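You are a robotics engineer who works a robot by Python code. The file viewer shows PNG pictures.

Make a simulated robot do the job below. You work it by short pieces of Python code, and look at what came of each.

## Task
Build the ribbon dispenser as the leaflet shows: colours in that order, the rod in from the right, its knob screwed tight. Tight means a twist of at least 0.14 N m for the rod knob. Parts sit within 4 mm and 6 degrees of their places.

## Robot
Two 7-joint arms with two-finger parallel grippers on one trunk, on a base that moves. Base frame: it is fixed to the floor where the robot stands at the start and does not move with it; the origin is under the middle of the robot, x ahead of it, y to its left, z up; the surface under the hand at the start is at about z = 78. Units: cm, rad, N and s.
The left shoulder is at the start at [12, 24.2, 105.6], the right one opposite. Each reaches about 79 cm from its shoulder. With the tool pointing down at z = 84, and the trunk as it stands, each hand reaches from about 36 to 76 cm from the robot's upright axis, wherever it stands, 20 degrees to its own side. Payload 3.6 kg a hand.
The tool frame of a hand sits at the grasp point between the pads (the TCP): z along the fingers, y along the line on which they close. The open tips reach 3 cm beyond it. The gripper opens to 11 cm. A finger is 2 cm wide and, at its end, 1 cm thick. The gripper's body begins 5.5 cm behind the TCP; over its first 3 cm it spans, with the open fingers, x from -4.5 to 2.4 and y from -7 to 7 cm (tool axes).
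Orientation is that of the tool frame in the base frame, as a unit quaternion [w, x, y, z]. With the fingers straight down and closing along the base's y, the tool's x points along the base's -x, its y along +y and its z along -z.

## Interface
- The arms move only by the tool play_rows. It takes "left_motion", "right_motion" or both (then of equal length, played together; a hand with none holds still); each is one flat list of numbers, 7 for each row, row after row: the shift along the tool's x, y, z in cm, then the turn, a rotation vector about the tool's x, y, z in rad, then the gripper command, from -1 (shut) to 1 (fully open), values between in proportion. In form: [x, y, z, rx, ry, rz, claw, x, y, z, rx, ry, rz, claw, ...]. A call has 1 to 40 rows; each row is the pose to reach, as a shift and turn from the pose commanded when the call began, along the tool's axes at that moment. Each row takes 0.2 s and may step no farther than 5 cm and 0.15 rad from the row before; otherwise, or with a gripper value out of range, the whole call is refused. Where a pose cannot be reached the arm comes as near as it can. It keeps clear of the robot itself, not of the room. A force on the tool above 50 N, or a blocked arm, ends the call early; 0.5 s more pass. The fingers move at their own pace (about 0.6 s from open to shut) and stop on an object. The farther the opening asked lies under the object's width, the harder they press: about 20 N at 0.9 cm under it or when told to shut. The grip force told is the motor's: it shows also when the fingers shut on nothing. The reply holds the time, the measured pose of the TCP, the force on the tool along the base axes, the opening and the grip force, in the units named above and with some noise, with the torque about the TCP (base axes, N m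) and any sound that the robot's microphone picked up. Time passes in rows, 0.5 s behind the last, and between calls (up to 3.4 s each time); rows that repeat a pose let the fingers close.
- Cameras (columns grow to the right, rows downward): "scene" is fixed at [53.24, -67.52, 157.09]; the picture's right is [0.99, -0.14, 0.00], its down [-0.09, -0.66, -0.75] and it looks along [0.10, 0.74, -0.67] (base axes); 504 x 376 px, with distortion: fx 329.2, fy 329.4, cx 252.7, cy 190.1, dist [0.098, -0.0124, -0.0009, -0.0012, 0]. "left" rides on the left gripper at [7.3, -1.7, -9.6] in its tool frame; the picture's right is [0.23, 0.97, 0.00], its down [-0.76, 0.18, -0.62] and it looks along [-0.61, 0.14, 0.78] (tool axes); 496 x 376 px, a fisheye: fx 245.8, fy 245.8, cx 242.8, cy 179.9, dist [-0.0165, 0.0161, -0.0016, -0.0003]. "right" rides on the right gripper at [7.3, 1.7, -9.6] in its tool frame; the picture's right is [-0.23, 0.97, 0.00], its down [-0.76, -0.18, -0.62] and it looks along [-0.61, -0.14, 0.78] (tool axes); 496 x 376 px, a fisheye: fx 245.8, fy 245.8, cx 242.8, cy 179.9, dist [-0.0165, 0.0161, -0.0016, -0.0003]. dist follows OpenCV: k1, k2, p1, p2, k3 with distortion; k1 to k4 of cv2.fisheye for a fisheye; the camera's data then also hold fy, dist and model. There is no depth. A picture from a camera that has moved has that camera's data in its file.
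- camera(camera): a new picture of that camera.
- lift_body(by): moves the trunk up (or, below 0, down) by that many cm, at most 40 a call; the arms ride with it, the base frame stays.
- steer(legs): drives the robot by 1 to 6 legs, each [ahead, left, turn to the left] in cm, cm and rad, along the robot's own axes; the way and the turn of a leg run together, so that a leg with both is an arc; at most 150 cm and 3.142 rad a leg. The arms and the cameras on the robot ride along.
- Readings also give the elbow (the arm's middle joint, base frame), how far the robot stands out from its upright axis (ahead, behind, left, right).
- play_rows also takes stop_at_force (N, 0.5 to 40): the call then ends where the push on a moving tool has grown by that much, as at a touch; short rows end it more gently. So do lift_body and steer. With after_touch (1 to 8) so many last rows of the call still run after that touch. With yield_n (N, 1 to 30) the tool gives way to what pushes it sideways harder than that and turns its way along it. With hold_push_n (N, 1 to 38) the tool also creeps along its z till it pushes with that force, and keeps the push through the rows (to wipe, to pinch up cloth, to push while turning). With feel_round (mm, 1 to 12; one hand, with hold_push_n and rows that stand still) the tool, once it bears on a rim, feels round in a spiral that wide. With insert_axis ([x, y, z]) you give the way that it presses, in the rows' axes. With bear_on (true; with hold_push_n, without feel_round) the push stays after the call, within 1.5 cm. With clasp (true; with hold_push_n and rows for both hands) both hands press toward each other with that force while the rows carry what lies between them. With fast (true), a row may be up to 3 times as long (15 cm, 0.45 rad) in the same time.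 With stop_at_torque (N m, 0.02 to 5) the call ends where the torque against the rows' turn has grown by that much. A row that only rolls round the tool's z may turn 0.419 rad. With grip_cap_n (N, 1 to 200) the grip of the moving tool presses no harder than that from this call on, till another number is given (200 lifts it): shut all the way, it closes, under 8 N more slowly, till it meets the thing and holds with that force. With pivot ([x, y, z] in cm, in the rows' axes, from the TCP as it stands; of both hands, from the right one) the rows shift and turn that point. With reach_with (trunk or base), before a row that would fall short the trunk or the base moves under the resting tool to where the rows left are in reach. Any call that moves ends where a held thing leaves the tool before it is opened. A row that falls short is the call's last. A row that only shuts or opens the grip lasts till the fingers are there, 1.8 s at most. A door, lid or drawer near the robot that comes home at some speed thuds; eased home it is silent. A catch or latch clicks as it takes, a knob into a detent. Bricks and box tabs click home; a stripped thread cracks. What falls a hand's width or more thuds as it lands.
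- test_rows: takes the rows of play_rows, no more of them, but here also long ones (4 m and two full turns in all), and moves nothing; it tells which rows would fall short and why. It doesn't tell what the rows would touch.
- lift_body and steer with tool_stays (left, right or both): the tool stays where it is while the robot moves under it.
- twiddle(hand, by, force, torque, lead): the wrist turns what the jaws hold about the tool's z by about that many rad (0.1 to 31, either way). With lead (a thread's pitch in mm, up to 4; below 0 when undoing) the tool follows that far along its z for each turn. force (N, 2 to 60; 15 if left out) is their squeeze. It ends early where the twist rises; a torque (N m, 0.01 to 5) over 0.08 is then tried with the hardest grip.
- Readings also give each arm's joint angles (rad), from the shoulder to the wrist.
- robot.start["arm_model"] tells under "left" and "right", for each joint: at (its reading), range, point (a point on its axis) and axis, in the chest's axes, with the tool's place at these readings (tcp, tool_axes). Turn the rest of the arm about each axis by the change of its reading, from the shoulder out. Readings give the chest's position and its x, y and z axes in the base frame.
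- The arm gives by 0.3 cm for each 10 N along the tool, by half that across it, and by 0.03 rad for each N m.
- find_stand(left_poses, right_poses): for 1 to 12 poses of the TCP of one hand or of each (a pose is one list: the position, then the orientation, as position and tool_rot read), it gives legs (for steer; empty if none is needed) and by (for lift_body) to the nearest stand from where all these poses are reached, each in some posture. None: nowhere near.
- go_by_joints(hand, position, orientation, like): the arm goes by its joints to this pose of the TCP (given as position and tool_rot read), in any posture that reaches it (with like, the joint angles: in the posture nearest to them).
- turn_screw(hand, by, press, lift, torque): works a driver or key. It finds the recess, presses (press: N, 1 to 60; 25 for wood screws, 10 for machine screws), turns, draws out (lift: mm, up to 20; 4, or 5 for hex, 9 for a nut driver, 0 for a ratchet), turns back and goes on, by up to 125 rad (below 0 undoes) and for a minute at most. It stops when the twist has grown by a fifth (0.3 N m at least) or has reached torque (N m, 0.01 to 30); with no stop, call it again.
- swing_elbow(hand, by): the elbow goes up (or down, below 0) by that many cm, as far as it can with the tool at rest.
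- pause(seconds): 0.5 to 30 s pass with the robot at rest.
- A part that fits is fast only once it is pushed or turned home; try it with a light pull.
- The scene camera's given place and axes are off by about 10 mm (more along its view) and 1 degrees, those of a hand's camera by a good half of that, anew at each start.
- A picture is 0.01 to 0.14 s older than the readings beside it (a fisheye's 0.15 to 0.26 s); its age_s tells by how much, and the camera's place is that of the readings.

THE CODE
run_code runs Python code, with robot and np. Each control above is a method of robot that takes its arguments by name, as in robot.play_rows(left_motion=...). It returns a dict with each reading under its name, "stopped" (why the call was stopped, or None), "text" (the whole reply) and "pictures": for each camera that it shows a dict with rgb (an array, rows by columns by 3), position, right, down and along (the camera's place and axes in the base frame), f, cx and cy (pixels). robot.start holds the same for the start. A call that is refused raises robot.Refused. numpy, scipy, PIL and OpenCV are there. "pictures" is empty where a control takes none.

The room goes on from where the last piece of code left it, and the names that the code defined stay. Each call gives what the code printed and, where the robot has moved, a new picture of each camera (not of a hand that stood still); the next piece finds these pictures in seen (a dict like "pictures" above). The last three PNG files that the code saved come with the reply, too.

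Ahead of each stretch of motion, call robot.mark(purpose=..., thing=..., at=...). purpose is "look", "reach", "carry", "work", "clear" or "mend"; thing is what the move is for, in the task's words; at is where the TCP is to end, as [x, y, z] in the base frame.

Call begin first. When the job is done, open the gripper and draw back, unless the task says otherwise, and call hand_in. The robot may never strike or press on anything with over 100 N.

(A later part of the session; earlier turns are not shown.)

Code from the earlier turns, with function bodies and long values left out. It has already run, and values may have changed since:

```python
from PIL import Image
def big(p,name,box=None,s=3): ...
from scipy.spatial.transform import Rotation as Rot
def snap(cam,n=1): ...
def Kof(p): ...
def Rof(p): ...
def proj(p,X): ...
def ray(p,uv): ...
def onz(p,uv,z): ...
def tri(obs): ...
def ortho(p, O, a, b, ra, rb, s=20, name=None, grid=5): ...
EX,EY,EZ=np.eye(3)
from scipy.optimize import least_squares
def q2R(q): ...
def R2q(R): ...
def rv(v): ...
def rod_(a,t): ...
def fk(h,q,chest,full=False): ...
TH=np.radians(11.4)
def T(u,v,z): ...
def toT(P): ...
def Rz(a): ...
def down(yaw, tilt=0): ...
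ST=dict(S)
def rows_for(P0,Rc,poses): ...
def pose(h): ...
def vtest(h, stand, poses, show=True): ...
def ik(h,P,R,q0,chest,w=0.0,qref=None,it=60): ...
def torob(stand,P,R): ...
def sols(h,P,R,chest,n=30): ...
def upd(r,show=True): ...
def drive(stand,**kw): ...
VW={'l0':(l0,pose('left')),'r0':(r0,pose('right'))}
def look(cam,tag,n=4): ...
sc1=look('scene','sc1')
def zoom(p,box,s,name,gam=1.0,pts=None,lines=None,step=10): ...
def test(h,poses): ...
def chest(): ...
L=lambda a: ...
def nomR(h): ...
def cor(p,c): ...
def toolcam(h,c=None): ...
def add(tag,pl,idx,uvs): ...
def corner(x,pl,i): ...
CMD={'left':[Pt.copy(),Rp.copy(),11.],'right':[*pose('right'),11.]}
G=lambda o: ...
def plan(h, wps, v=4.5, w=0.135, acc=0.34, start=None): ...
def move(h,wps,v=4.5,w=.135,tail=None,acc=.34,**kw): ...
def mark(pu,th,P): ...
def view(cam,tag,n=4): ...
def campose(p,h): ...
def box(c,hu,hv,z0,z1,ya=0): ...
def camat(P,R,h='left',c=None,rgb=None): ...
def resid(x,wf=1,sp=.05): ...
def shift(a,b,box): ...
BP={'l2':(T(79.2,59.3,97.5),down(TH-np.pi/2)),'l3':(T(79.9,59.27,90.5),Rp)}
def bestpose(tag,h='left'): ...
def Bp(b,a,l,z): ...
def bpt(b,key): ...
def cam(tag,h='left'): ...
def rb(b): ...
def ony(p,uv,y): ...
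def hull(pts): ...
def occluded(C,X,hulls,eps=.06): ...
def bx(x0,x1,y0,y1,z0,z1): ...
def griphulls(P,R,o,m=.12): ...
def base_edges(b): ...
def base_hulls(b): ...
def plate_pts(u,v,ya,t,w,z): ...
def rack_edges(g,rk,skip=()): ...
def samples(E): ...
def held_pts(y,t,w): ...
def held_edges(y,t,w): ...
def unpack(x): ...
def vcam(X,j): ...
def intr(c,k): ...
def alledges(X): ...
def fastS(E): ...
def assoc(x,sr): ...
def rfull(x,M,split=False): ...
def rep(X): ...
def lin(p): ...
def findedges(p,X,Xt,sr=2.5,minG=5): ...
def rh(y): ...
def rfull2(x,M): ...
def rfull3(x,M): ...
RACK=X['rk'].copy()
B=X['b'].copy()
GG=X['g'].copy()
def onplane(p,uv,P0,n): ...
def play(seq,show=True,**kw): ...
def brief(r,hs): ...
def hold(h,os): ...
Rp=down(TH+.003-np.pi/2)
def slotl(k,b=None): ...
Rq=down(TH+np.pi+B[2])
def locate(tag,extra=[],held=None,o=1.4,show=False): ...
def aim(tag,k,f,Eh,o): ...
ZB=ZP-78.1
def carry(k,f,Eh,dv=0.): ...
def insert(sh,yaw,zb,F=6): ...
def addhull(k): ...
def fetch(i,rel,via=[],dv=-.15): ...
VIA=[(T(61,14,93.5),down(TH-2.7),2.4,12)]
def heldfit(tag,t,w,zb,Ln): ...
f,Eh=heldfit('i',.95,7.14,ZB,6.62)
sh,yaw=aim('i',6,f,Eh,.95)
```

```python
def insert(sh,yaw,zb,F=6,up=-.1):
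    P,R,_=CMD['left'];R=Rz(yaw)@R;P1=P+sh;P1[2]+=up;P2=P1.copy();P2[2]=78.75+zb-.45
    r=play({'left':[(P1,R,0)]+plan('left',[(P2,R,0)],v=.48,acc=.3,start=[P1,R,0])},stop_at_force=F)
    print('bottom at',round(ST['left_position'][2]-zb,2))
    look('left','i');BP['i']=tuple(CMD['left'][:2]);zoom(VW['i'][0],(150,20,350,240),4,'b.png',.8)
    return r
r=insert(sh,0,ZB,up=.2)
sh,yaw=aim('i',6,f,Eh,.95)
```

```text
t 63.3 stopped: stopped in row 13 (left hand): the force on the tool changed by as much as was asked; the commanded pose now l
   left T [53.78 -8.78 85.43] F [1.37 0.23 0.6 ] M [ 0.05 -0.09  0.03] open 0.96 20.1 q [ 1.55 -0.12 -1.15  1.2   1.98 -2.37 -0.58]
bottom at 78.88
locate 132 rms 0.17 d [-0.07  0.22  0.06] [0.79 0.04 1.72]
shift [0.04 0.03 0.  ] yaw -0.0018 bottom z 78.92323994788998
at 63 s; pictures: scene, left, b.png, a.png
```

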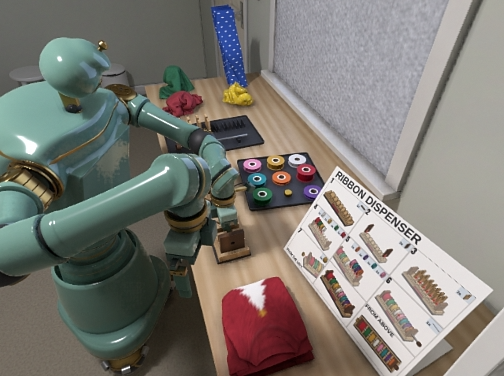

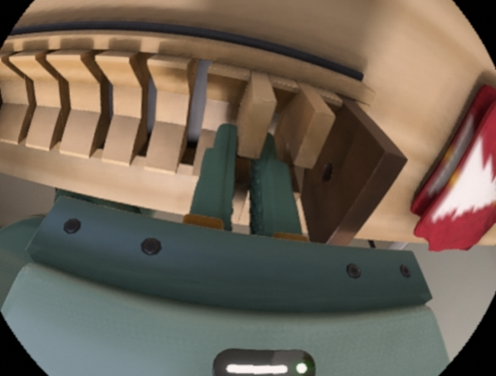

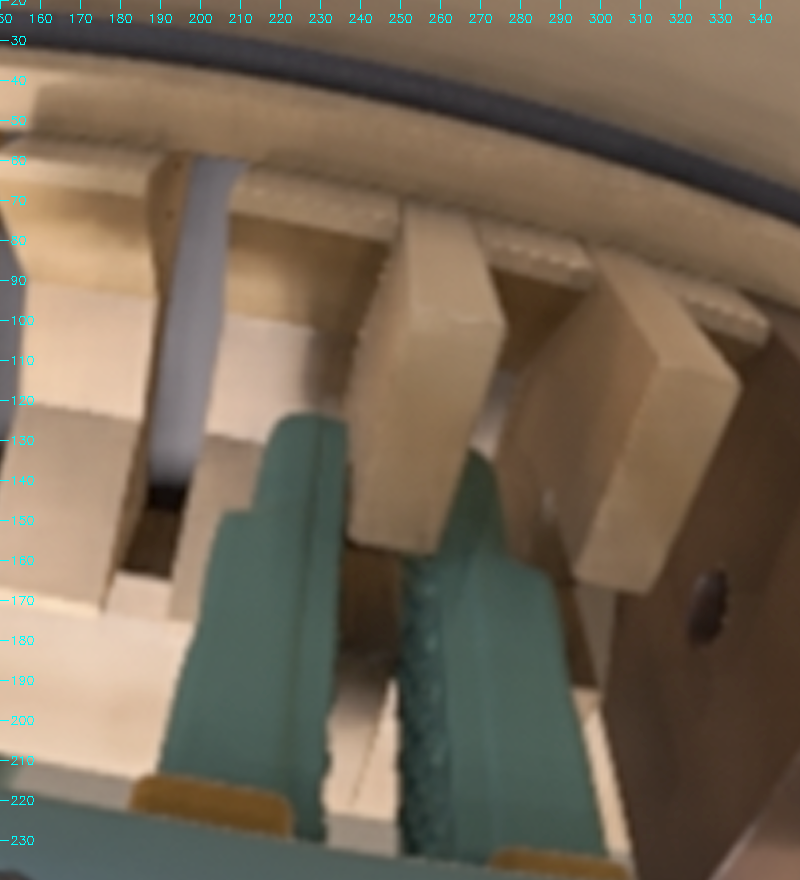

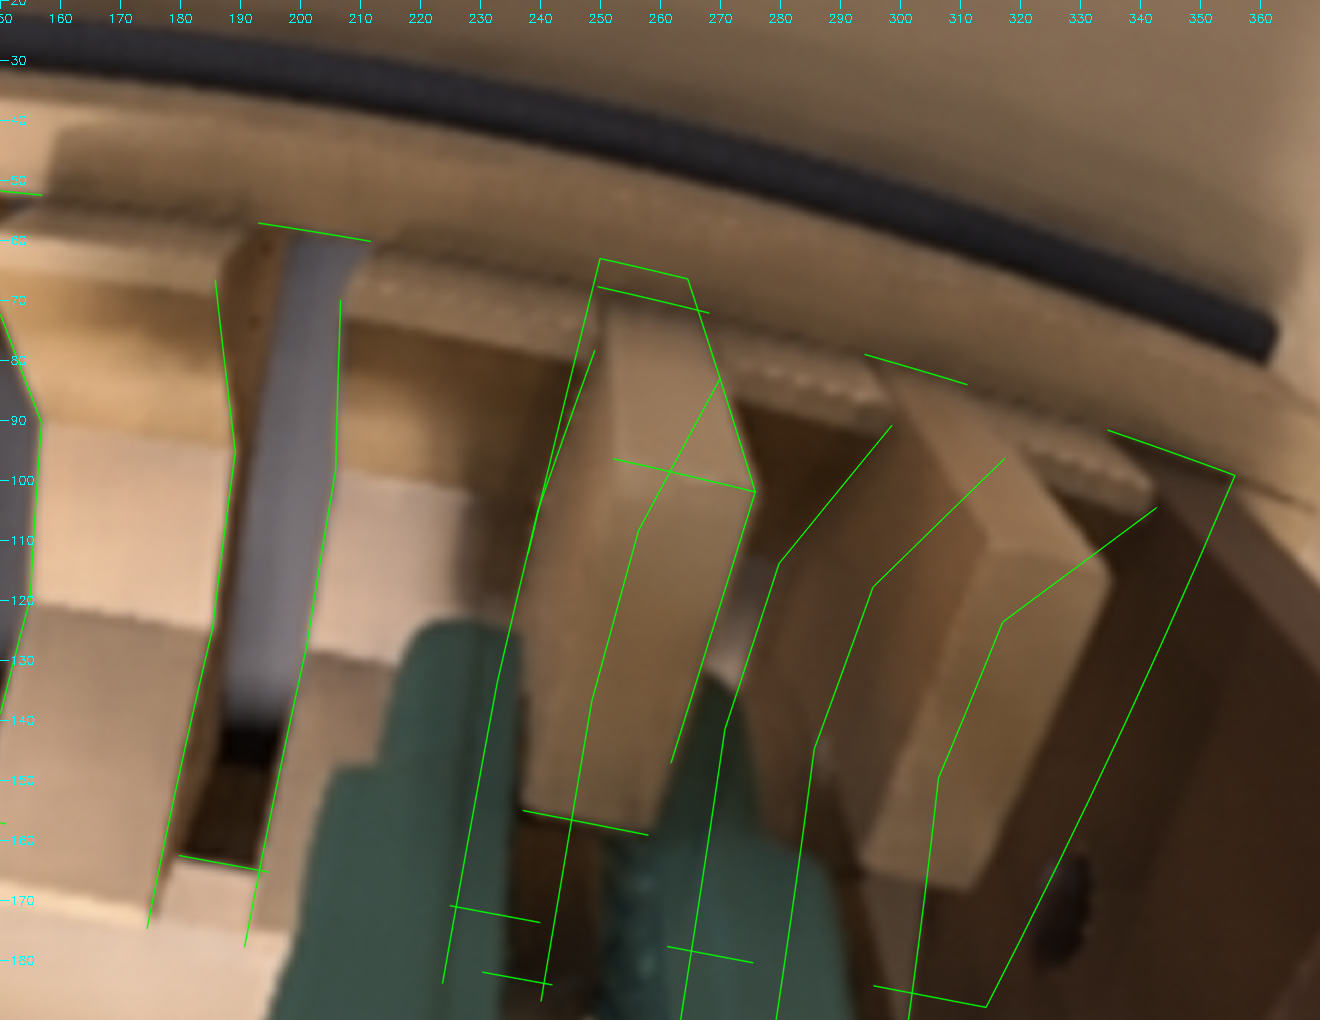

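```python
OFF=T(.1,-.2,0)
def carry(k,f,Eh,dv=0.):
    P,R,_=CMD['left'];Ph=Bp(B,-f(0,0,1)[0],slotl(k)+dv,83.1+ZB)+OFF;Pt_=toT(P)
    if slotl(k)<0: mid=[(T(max(Pt_[0]-1,62),47,93.5),Rp,0,6),(T(64.5,12,93.5),down(TH-2.65),0,10)]
    else: mid=[(T(max(Pt_[0]+1,54),47,94.6),Rp,0,6),(T(57,21,95.3),down(TH-2.7),0,8)]
    wps=[(P+(92.6-P[2])*EZ,Rp,0,2.5)]+mid+[(Ph+(93.3-Ph[2] if slotl(k)<0 else 95-Ph[2])*EZ,Rq,0,1.5),(Ph,Rq,0)]
    s1=plan('left',wps,v=4.4);s1=s1[:-1]+[(.25*s1[-2][0]+.75*Ph,Rq,0),s1[-1]];rr=test('left',s1)
    if 'every' not in rr['text']: raise Exception('reach')
    mark('carry','divider',Ph-4.4*EZ);r=play({'left':s1})
    tag='h%d'%k;look('left',tag);BP[tag]=tuple(CMD['left'][:2])
    f2,E2=heldfit(tag,.95,7.14,ZB,6.62)
    return aim(tag,k,f2,E2,.95)+(f2,E2)
addhull(6)
f,Eh=fetch(4,1.5,VIA,dv=0)
sh,yaw,f,Eh=carry(5,f,Eh)
```

```text
every row is in reach
t 69.9 stopped: 
   left T [64.08 58.9  84.59] F [0.04 0.05 0.02] M [-0.02  0.04  0.  ] open 0.97 19.9 q [ 1.69  1.98 -1.54  1.97  2.12 -1.73 -0.55]
held [-0.1   0.07 -0.01] 30 res [-0.76, -0.29, -0.16, 0.0, -0.3, -0.13, -0.37] bottom [-0.135, 0.072, 6.55]
every row is in reach
t 75.3 stopped: 
   left T [54.23 -5.53 89.45] F [0.35 0.23 1.7 ] M [-0.03 -0.05 -0.04] open 0.97 20.3 q [ 1.66  0.01 -1.22  1.37  2.2  -2.38 -0.47]
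held [ 0.35 -0.08  0.01] 19 res [0.07, None, 0.09, None, -0.16, -0.17, -0.06] bottom [0.396, -0.08, 6.55]
locate 128 rms 0.2 d [-0.13  0.3   0.18] [-0.28 -0.16  1.35]
shift [-0.48 -0.19  0.  ] yaw -0.0021 bottom z 83.19761435118777
at 75 s; pictures: scene, left, b.png, a.png
```

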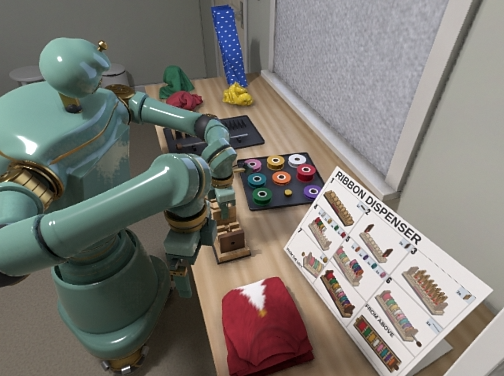

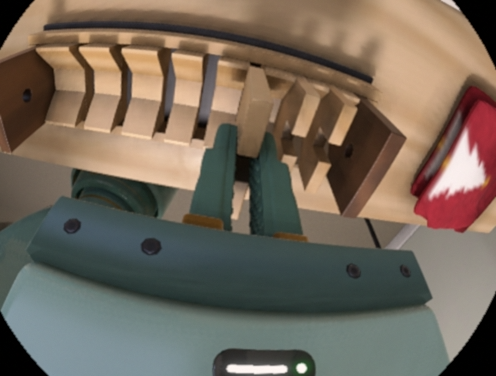

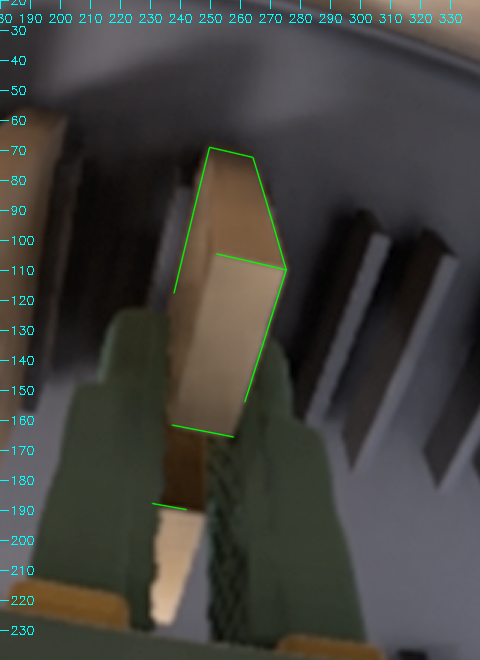

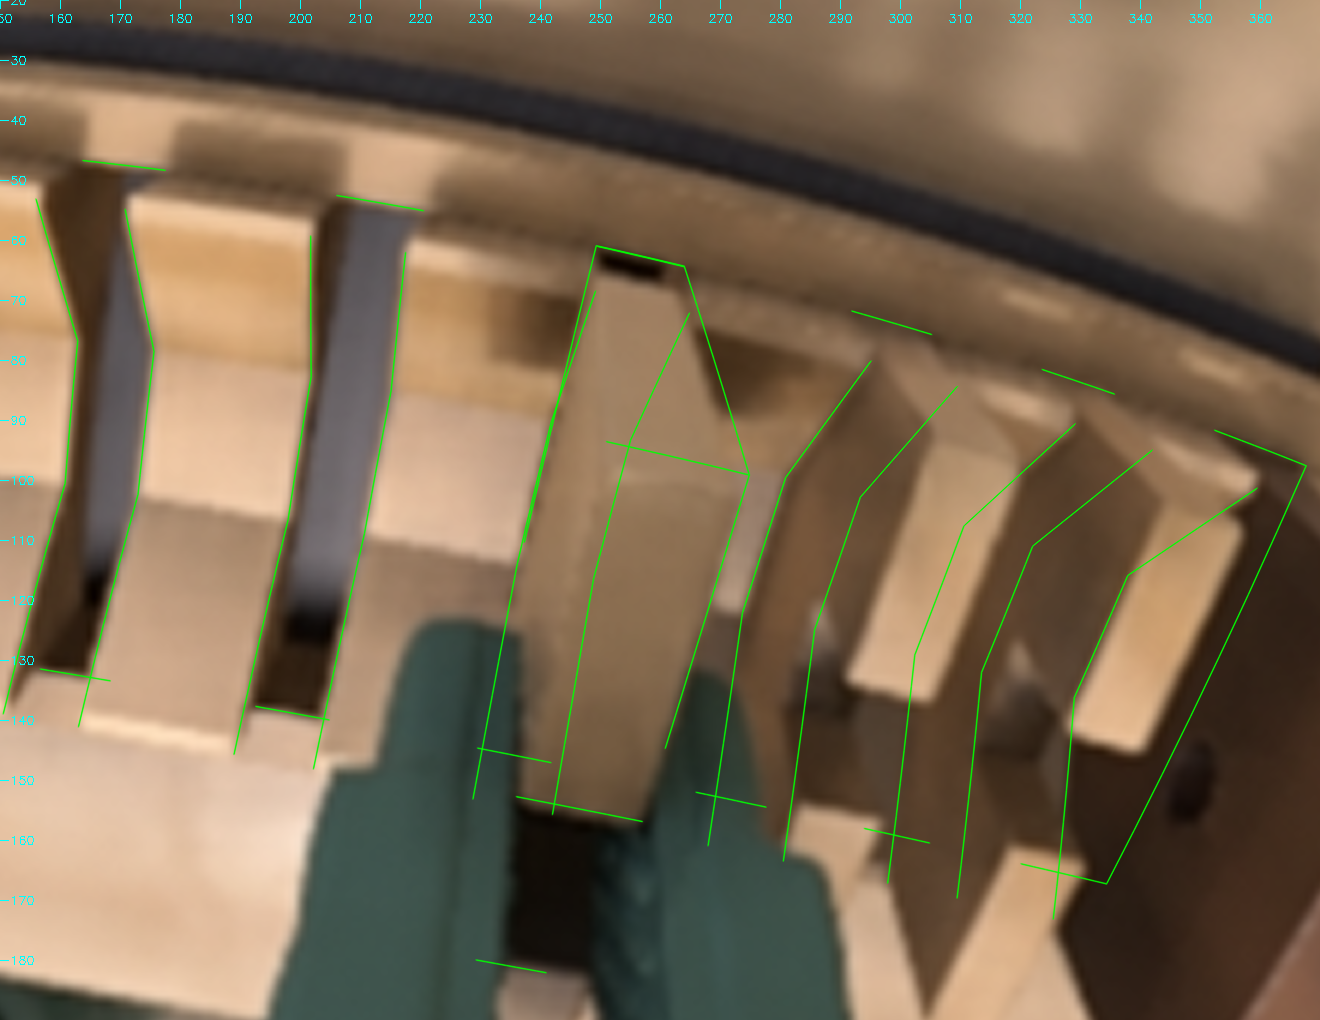

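```python
a=zoom(VW['h5'][0],(215,50,295,240),6,None,1.,step=10);b=zoom(VW['g'][0],(215,50,295,240),6,None,.7,step=10);c=zoom(VW['h6'][0],(215,50,295,240),6,None,1.,step=10)
Image.fromarray(np.hstack([a,b,c])).save('a.png');print(r['text'][-400:])
```

```text
t (down, up): [-17.6, 58.7]
robot x, y, heading: [4.4, 25.22, -0.301]
stands out: [62.8, 28.2, 30.1, 53.1]
chest position: [14.1, 21.99, 106.17]
chest axes: [[0.9163, -0.2851, -0.2813], [0.2972, 0.9548, 0.0001], [0.2686, -0.0837, 0.9596]]
stopped in row 13 (left hand): the force on the tool changed by as much as was asked; the commanded pose now lies on the row's line, as far along as the tool got
at 75 s; pictures: a.png
```

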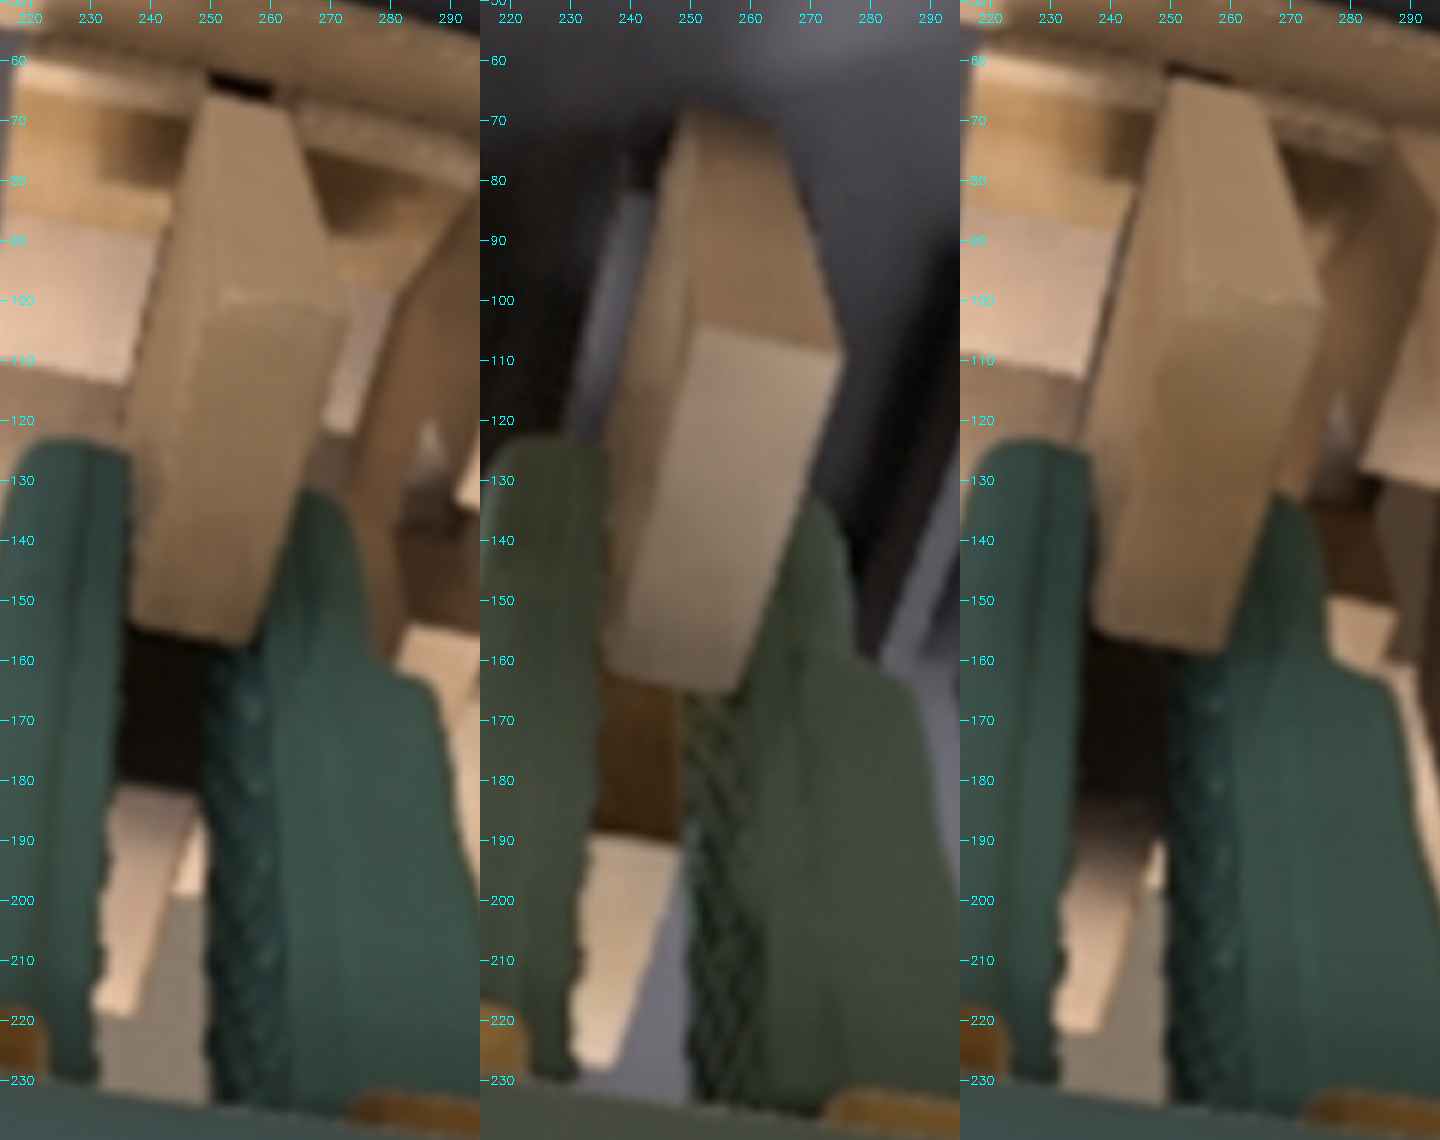

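```python
sc2=snap('scene',6)
a=zoom(sc1,(150,90,275,170),6,None,.7);b=zoom(sc2,(150,90,275,170),6,None,.7);Image.fromarray(np.hstack([a,b])).save('b.png')
def heldfit2(tag,y0,t=.95,w=7.14,Ln=6.62):
    c=toolcam('left');c['rgb']=VW[tag][0]['rgb']
    def F(y): return held_pts([y[0],y[1],y[3]-Ln,y[2],Ln,y[4],0],t,w)
    def E(y): 
        f=F(y);n=.785/(w/2)
        return [(f(1,-1,1),f(1,1,1),5),(f(1,1,0),f(1,1,1),8),(f(1,-1,1),f(0,-1,1),4),(f(1,-1,0),f(1,1,0),5),(f(1,1,0),f(.4,1,0),3),(f(n,-1,0),f(n,1,0),5),(f(-n,-.3,0),f(-n,.8,0),3),(f(-1,-.2,0),f(-1,1,0),3),(f(-.6,1,0),f(-1,1,0),3)]
    y=np.array(y0,float)
    for sr in[3,2,1.5]:
        Xs,D,I=fastS(E(y));ok,uv,n,g_,pol=findedges(c,Xs,Xs+D,sr,4)
        s=least_squares(lambda y:np.r_[((proj(c,fastS(E(y))[0][ok])-uv[ok])*n[ok]).sum(1),y[2]/.02*.5,(y[1]-.02)/.05*.5,y[4]/.004*.5],y,loss='soft_l1',f_scale=.5,x_scale='jac');y=s.x
    f=F(y);print('held2',np.round(y,3).tolist(),ok.sum(),'res',[round(float(np.mean(s.fun[:-3][I[ok]==i])),2) if (I[ok]==i).any() else None for i in range(9)],'bottom',np.round(f(0,0,1),3).tolist())
    return f,E(y)
heldfit2('h6',[.24,0,0,6.55,0]);heldfit2('g',[-.1,0.05,0,6.55,0]);f,Eh=heldfit2('h5',[-.1,0,0,7.25,0]);sh,yaw=aim('h5',5,f,Eh,.95)
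```

```text
held2 [0.222, -0.008, 0.009, 6.608, -0.001] 34 res [-0.1, -0.21, -0.83, -0.09, -0.14, 0.08, -0.71, 0.08, -0.5] bottom [0.278, -0.003, 6.608]
held2 [-0.07, 0.041, -0.003, 6.471, -0.003] 36 res [-1.09, -0.27, -0.1, 0.05, -0.02, 0.0, -0.73, 0.67, -0.7] bottom [-0.087, 0.062, 6.471]
held2 [-0.003, -0.012, -0.001, 7.045, 0.003] 37 res [-0.15, -0.18, -0.56, -0.13, 0.37, 0.16, -0.7, 0.28, -0.64] bottom [-0.009, -0.032, 7.045]
locate 129 rms 0.2 d [-0.13  0.3   0.18] [-0.28 -0.16  1.31]
shift [-0.07 -0.14  0.  ] yaw -0.002 bottom z 82.70282089202888
at 75 s; pictures: b.png, a.png
```

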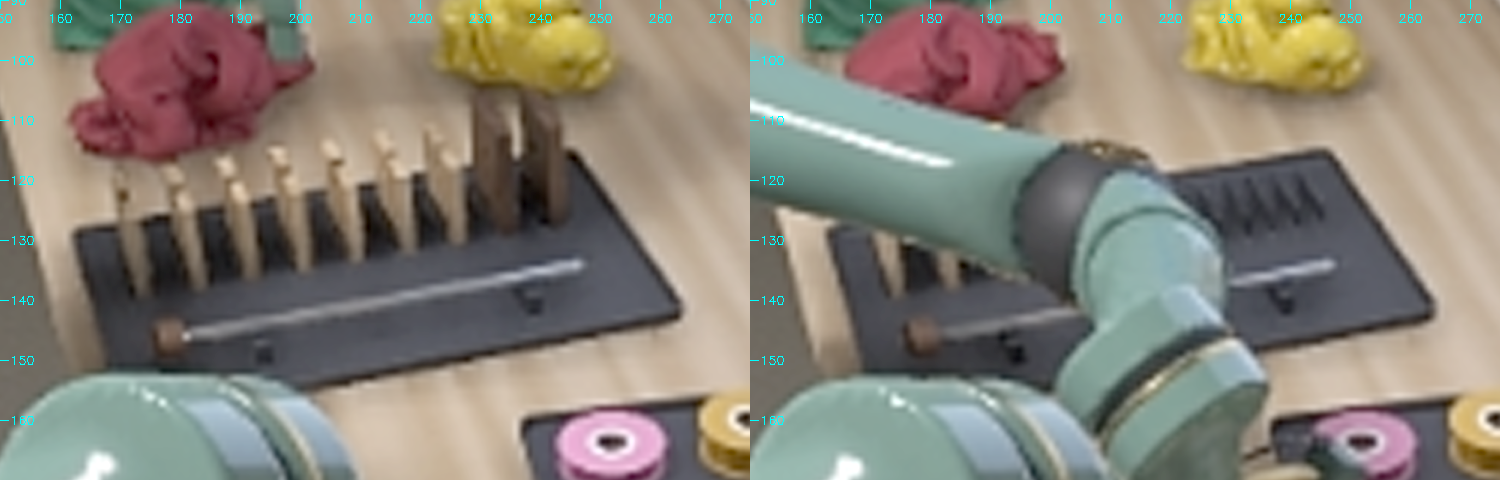

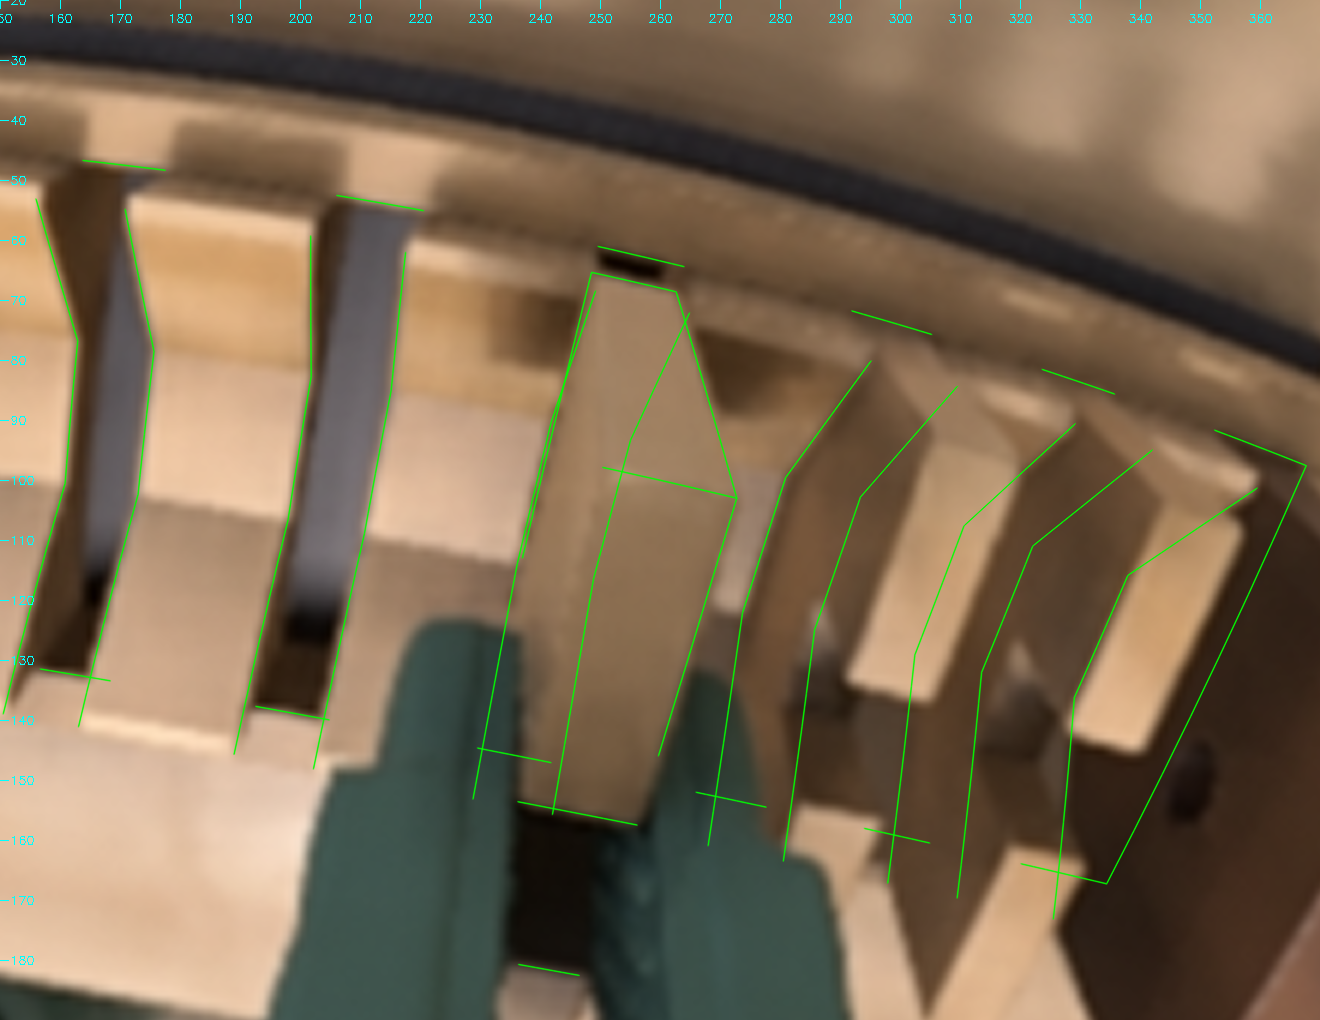

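```python
r=insert(sh+T(-.02,0,0),-.001,7.05,up=.2)
f,Eh=heldfit2('i',[0,0,0,7.05,0]);sh,yaw=aim('i',5,f,Eh,.95)
```

```text
t 78.2 stopped: stopped in row 12 (left hand): the force on the tool changed by as much as was asked; the commanded pose now l
   left T [54.19 -5.58 85.88] F [-0.13  2.37  0.2 ] M [ 0.06  0.03 -0.04] open 0.97 20.2 q [ 1.58  0.01 -1.22  1.36  2.09 -2.34 -0.52]
bottom at 78.83
held2 [-0.002, 0.019, -0.023, 7.008, -0.0] 33 res [0.19, 0.2, 0.48, -0.33, 0.11, 0.26, -0.07, -0.31, -0.06] bottom [-0.154, 0.022, 7.006]
locate 128 rms 0.21 d [-0.09  0.27  0.06] [-0.4  -0.19  1.26]
shift [0.14 0.06 0.  ] yaw -0.0026 bottom z 78.94159432862799
at 78 s; pictures: scene, left, b.png, a.png
```

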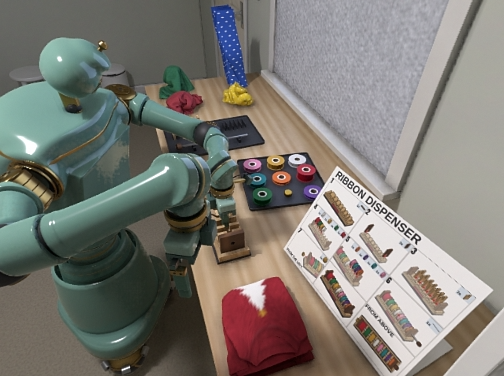

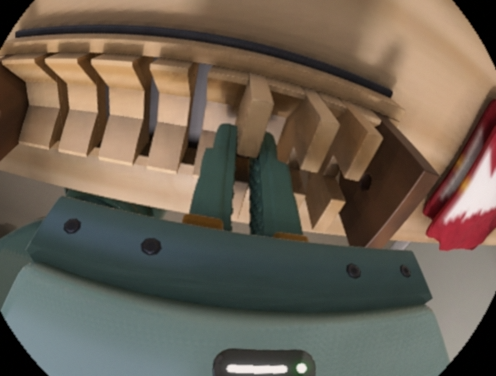

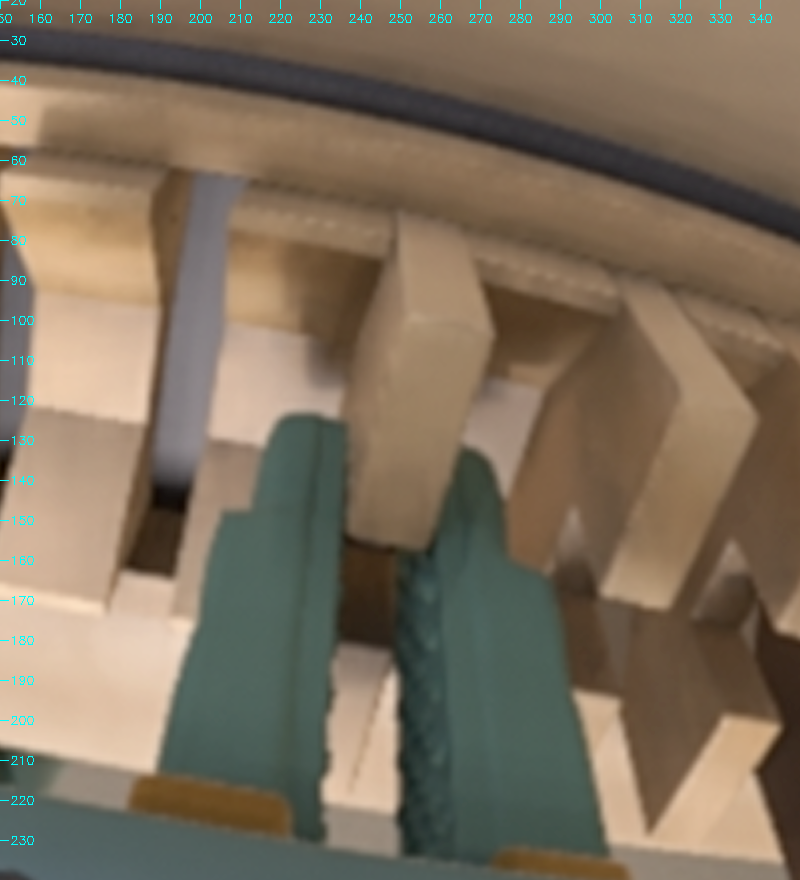

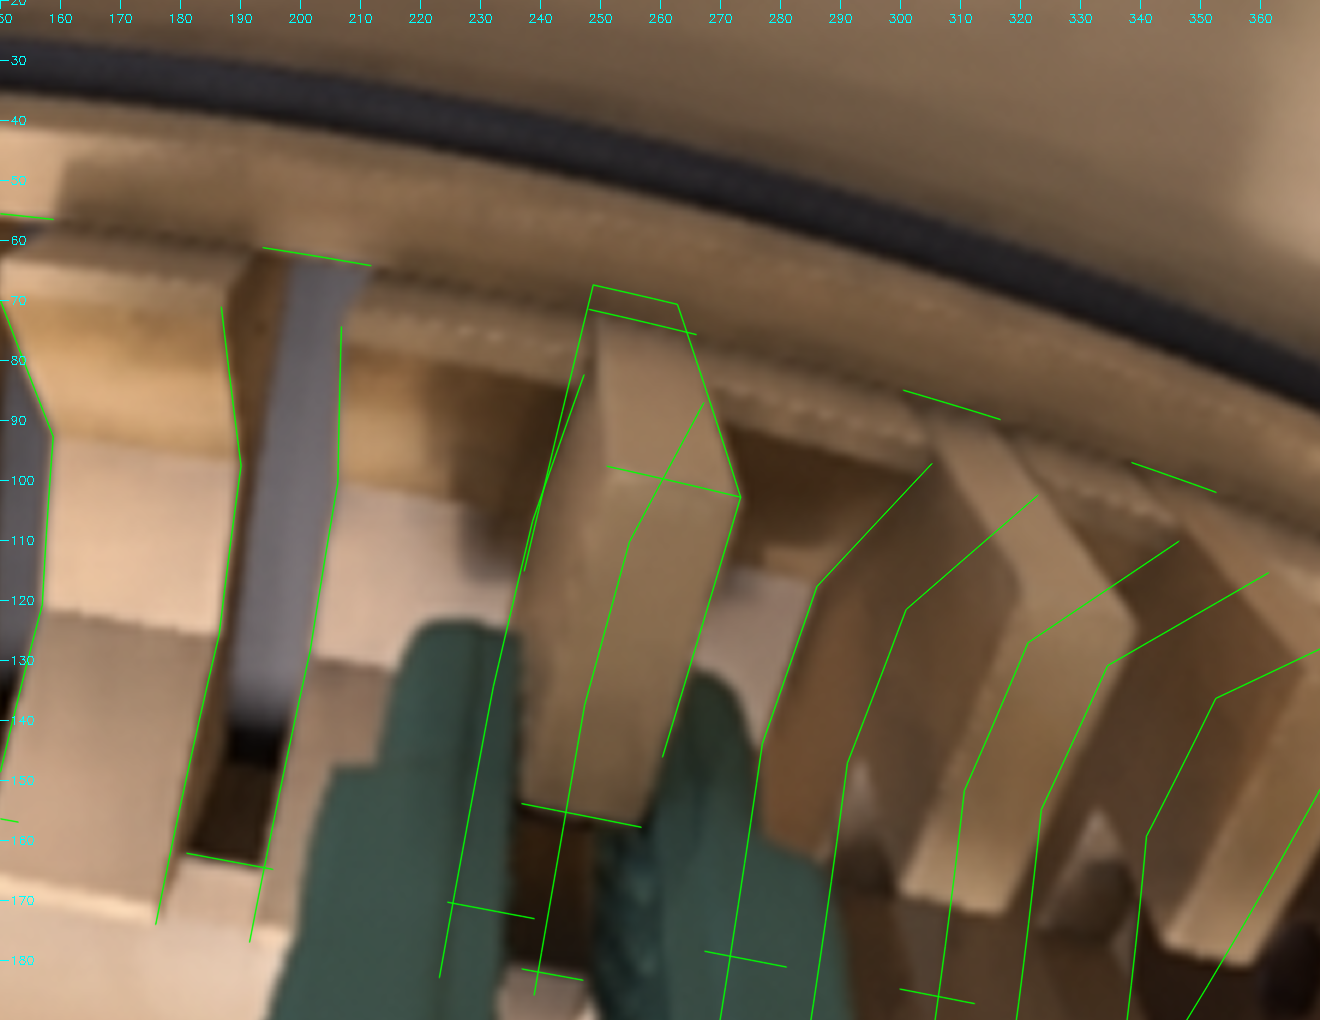

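```python
def racklocate(tag,i,o):
    P,R=bestpose(tag);rgb=VW[tag][0]['rgb'];E,H=rack_edges(GG,RACK,skip=range(i+1,9));E=[e for e in E if e[3]==i or e[3]==i-1];Xs,D,I=fastS(E);d=np.zeros(3)
    best=[]
    for du in np.arange(-.6,.61,.1):
        for dv in np.arange(-.6,.61,.1):
            ok,uv,n,g_,pol=findedges(camat(P+T(du,dv,0),R,'left',None,rgb),Xs,Xs+D,1);best.append(((np.minimum(g_,25)*ok).sum(),du,dv))
    d=T(*max(best)[1:],0);w=np.array([1 if E[k][3]==i else .3 for k in I])
    for sr in[2.5,1.5]:
        c=camat(P+d,R,'left',None,rgb);ok,uv,n,g_,pol=findedges(c,Xs,Xs+D,sr);ok&=~occluded(c['position'],Xs,H+griphulls(P+d,R,o))
        s=least_squares(lambda d:np.r_[w[ok]*((proj(camat(P+d,R),Xs[ok])-uv[ok])*n[ok]).sum(1),d/[.4,.4,.08]*.5],d,loss='soft_l1',f_scale=.4);d=s.x
    zoom(camat(P+d,R,'left',None,rgb),(120,20,340,200),4,'b.png',.8,lines=[e[:2] for e in E]);print('rack',ok.sum(),toT(d),toT(P+d))
    return P+d
ZP=84.1;ZB=6.0
def fetch(i,rel,via=[],oo=2.6):
    P,R,_=CMD['left'];Pk=T(RACK[i,0],RACK[i,1],ZP);Pu=P.copy();Pu[2]=93.3;Ph=Pk+4.6*EZ
    mark('clear','divider just set',Pu)
    a=hold('left',[rel])+[(P+z*EZ,R,rel) for z in(.4,1.2,2.4,3.9)];P1=P+3.9*EZ
    b=plan('left',[(P+(91-P[2])*EZ,R,rel,0),(Pu,R,max(rel,2),1.8)]+via+[(Pk+8*EZ,Rp,oo,2.5),(Ph,Rp,oo)],v=4.2,start=[P1,R,rel])
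    rr=test('left',b+[(Pk,Rp)])
    if 'every' not in rr['text']: raise Exception('reach')
    mark('reach','divider',Pk)
    r=play({'left':a+b});look('left','g0');BP['g0']=tuple(CMD['left'][:2]);Pe=racklocate('g0',i,oo)
    sh=Pk-Pe;assert np.linalg.norm(sh[:2])<.8;P2=CMD['left'][0]+sh;P1=P2.copy();P1[2]+=3.6
    r=play({'left':plan('left',[(P1,Rp,oo),(P2,Rp,oo)],v=1.5,acc=.5)+[(P2,Rp,0)]*2})
    look('left','g');BP['g']=tuple(CMD['left'][:2]);f,Eh=heldfit2('g',[0,0.02,0,ZB,0])
    assert .85<ST['left_opening']<1.05 and not r['stopped']
    return f,Eh
def carry(k,f,Eh,dv=0.):
    P,R,_=CMD['left'];Ph=Bp(B,-f(0,0,1)[0],slotl(k)+dv,83.1+ZB)+OFF;Pt_=toT(P)
    if slotl(k)<0: mid=[(T(max(Pt_[0]+1,62),47,93.5),Rp,0,6),(T(64.5,12,93.5),down(TH-2.65),0,10)]
    else: mid=[(T(max(Pt_[0]+2,54),47,94.3),Rp,0,6),(T(57,21,94.8),down(TH-2.7),0,8)]
    wps=[(P+(92.6-P[2])*EZ,Rp,0,2.5)]+mid+[(Ph+(93.3-Ph[2] if slotl(k)<0 else 94.6-Ph[2])*EZ,Rq,0,1.5),(Ph,Rq,0)]
    s1=[(P+z*EZ,R,0) for z in(.4,1.2,2.4)]+plan('left',wps,v=4.2,start=[P+2.4*EZ,R,0]);s1=s1[:-1]+[(.25*s1[-2][0]+.75*Ph,Rq,0),s1[-1]];rr=test('left',s1)
    if 'every' not in rr['text']: raise Exception('reach')
    mark('carry','divider',Ph-4.4*EZ);r=play({'left':s1})
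    tag='h%d'%k;look('left',tag);BP[tag]=tuple(CMD['left'][:2])
    b_=f(0,0,1);f2,E2=heldfit2(tag,[b_[0],0,0,b_[2],0])
    return aim(tag,k,f2,E2,.95)+(f2,E2)
addhull(5);OFF=T(.1,-.27,0)
f,Eh=fetch(3,1.7,VIA)
sh,yaw,f,Eh=carry(4,f,Eh)
```

```text
every row is in reach
t 84.1 stopped: 
   left T [59.8  58.97 88.84] F [1.08 0.29 0.  ] M [-0.02  0.04 -0.02] open 2.61 0.0 q [ 1.86  2.11 -1.5   2.12  2.27 -2.   -0.4 ]
rack 32 [-0.33  0.11 -0.02] [59.41 59.08 88.7 ]
t 86.2 stopped: 
   left T [59.97 59.02 84.03] F [-0.28  0.13  1.09] M [-0.01  0.05 -0.02] open 0.95 20.0 q [ 1.92  2.1  -1.68  2.11  2.1  -1.85 -0.48]
held2 [-0.107, 0.018, 0.013, 6.055, 0.001] 34 res [None, 0.09, 0.11, 0.18, -0.01, -0.12, -0.81, 0.93, -0.05] bottom [-0.025, 0.011, 6.055]
every row is in reach
t 91.4 stopped: 
   left T [54.25 -2.32 89.04] F [ 0.18 -0.14 -0.2 ] M [-0.   -0.02 -0.02] open 0.95 19.8 q [ 1.65  0.12 -1.23  1.53  2.24 -2.39 -0.41]
held2 [-0.119, 0.015, 0.009, 6.08, 0.003] 39 res [-0.15, -0.28, -0.13, 0.17, 0.09, -0.2, -0.56, 0.83, -0.55] bottom [-0.058, -0.007, 6.08]
locate 117 rms 0.18 d [-0.09  0.19  0.1 ] [-2.63 -0.22  2.22]
shift [0.02 0.07 0.  ] yaw -0.0001 bottom z 83.10196452813612
at 91 s; pictures: scene, left, b.png, a.png
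```

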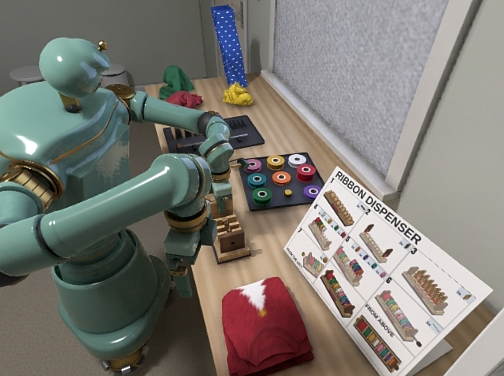

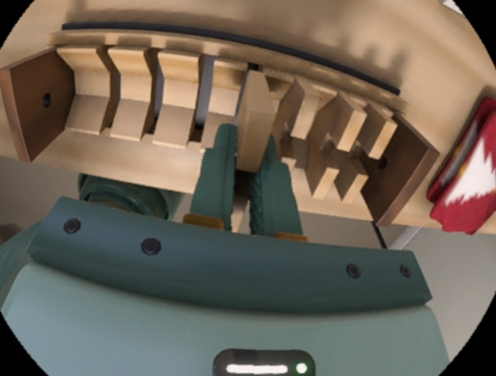

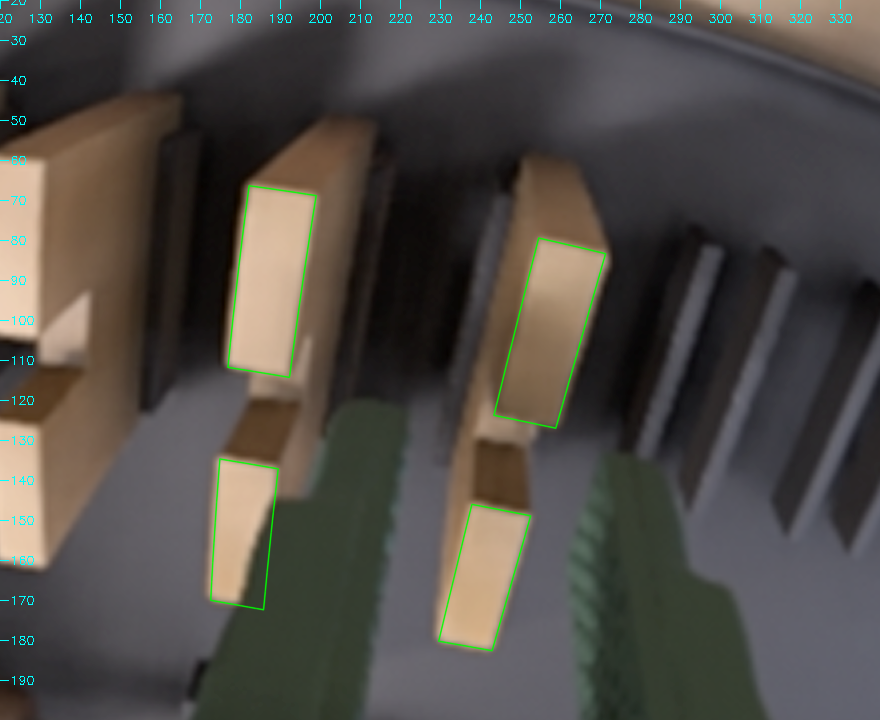

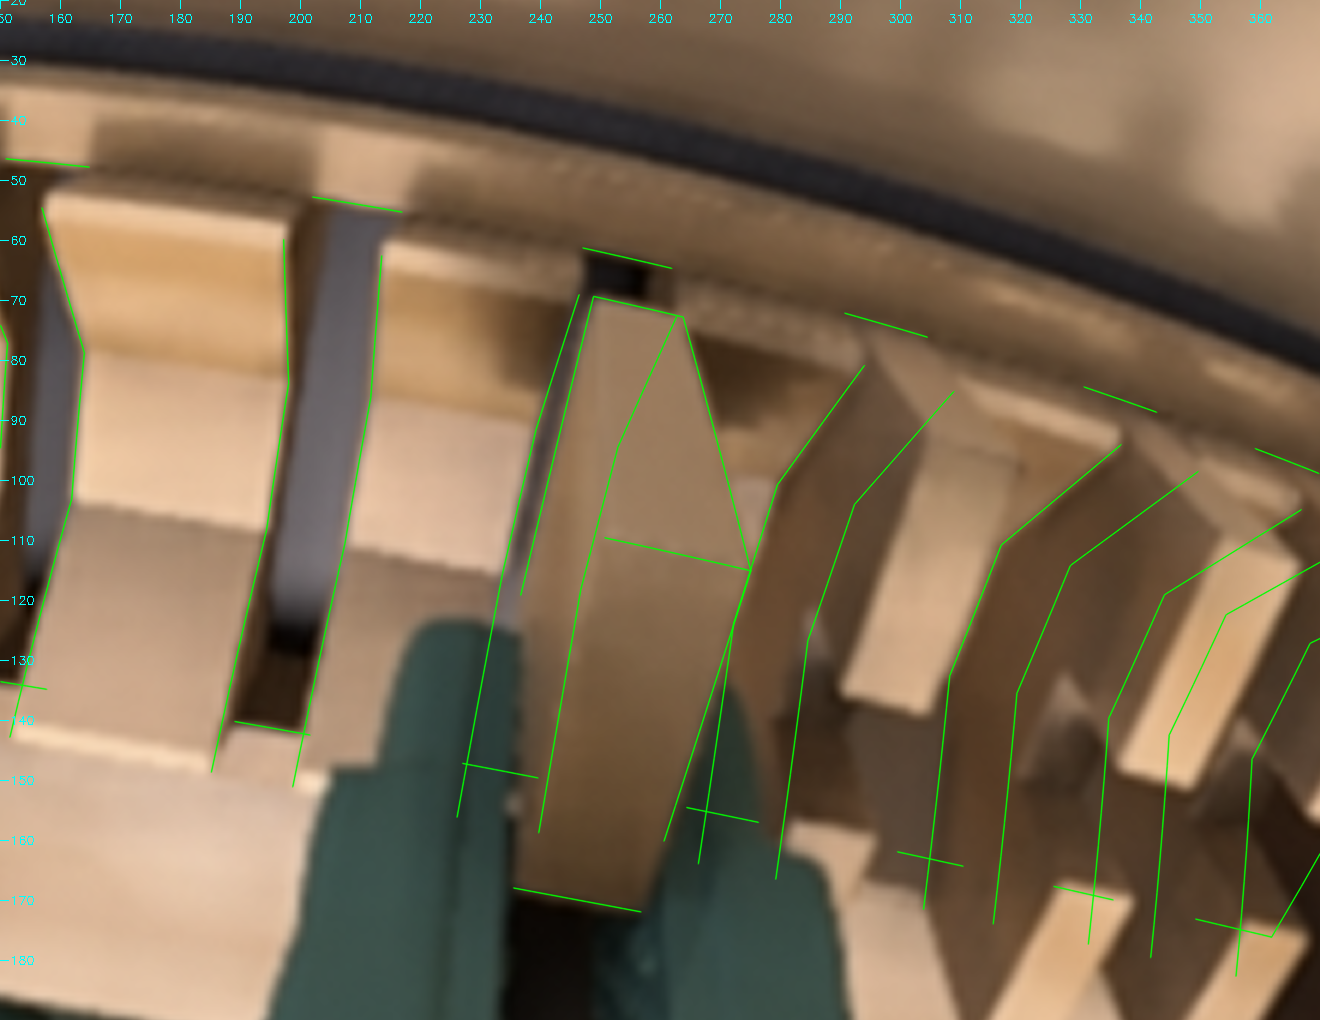

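```python
zb=f(0,0,1)[2];r=insert(sh+T(-.03,-.02,0),0,zb)
```

```text
t 94.7 stopped: stopped in row 14 (left hand): the force on the tool changed by as much as was asked; the commanded pose now l
   left T [54.2  -2.42 84.73] F [ 0.08 -1.14  0.1 ] M [-0.06 -0.01  0.04] open 0.95 20.1 q [ 1.54  0.12 -1.22  1.53  2.1  -2.34 -0.47]
bottom at 78.65
at 95 s; pictures: scene, left, b.png
```

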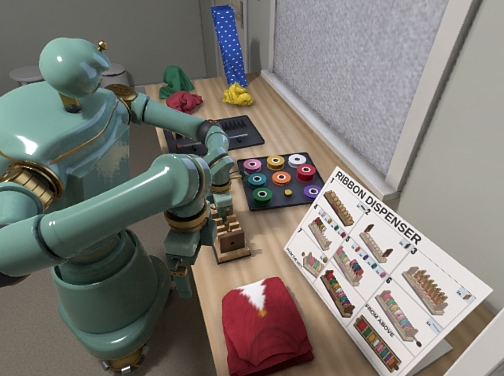

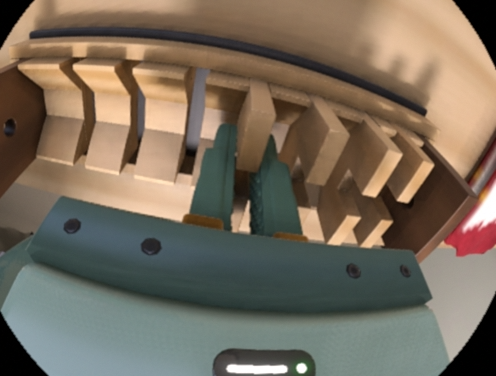

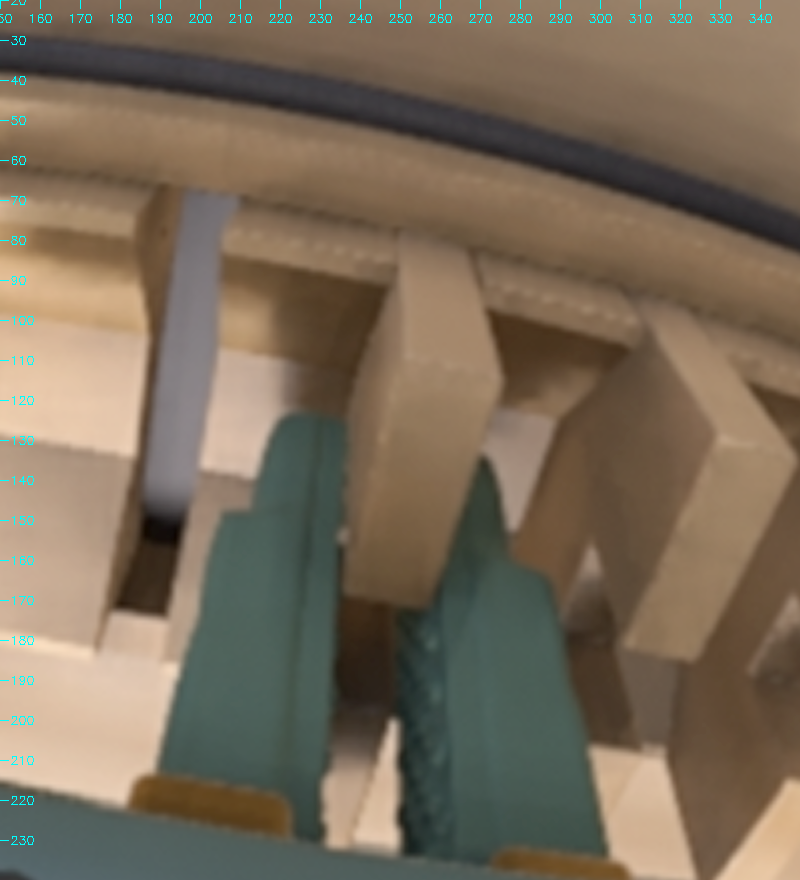

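```python
addhull(4);RACK[:,0]+=.3;OFF=T(.08,-.22,0)
VIA=[(T(59,20,93.5),down(TH-2.65),2.6,12)]
f,Eh=fetch(2,1.7,VIA)
sh,yaw,f,Eh=carry(3,f,Eh)
```

```text
every row is in reach
t 100.2 stopped: 
   left T [56.24 58.79 89.01] F [ 1.16  0.17 -0.3 ] M [0.   0.01 0.03] open 2.58 0.0 q [ 1.9   2.21 -1.51  2.23  2.3  -2.06 -0.36]
rack 36 [ 0.1  -0.05  0.1 ] [56.2  58.87 88.87]
t 102.3 stopped: 
   left T [55.83 58.95 84.07] F [1.39 0.37 1.12] M [ 0.   -0.04  0.02] open 0.98 19.9 q [ 2.    2.24 -1.72  2.24  2.1  -1.94 -0.43]
held2 [-0.074, 0.02, 0.013, 6.028, -0.004] 35 res [0.03, 0.12, 0.82, 0.28, -0.01, -0.14, -1.19, 0.97, -0.13] bottom [0.009, 0.048, 6.028]
every row is in reach
t 107.8 stopped: 
   left T [54.15  0.85 89.15] F [-0.71 -0.47 -0.5 ] M [-0.01 -0.03  0.  ] open 0.98 20.0 q [ 1.63  0.21 -1.22  1.68  2.3  -2.42 -0.33]
held2 [-0.027, 0.005, 0.001, 5.945, 0.0] 37 res [-0.11, -0.18, -0.06, 0.07, 0.13, -0.16, -0.2, 1.9, -0.86] bottom [-0.021, 0.003, 5.945]
locate 90 rms 0.26 d [-0.09  0.15  0.14] [-1.69 -0.27  1.26]
shift [0.05 0.09 0.  ] yaw -0.0015 bottom z 83.31320752534388
at 108 s; pictures: scene, left, b.png, a.png
```

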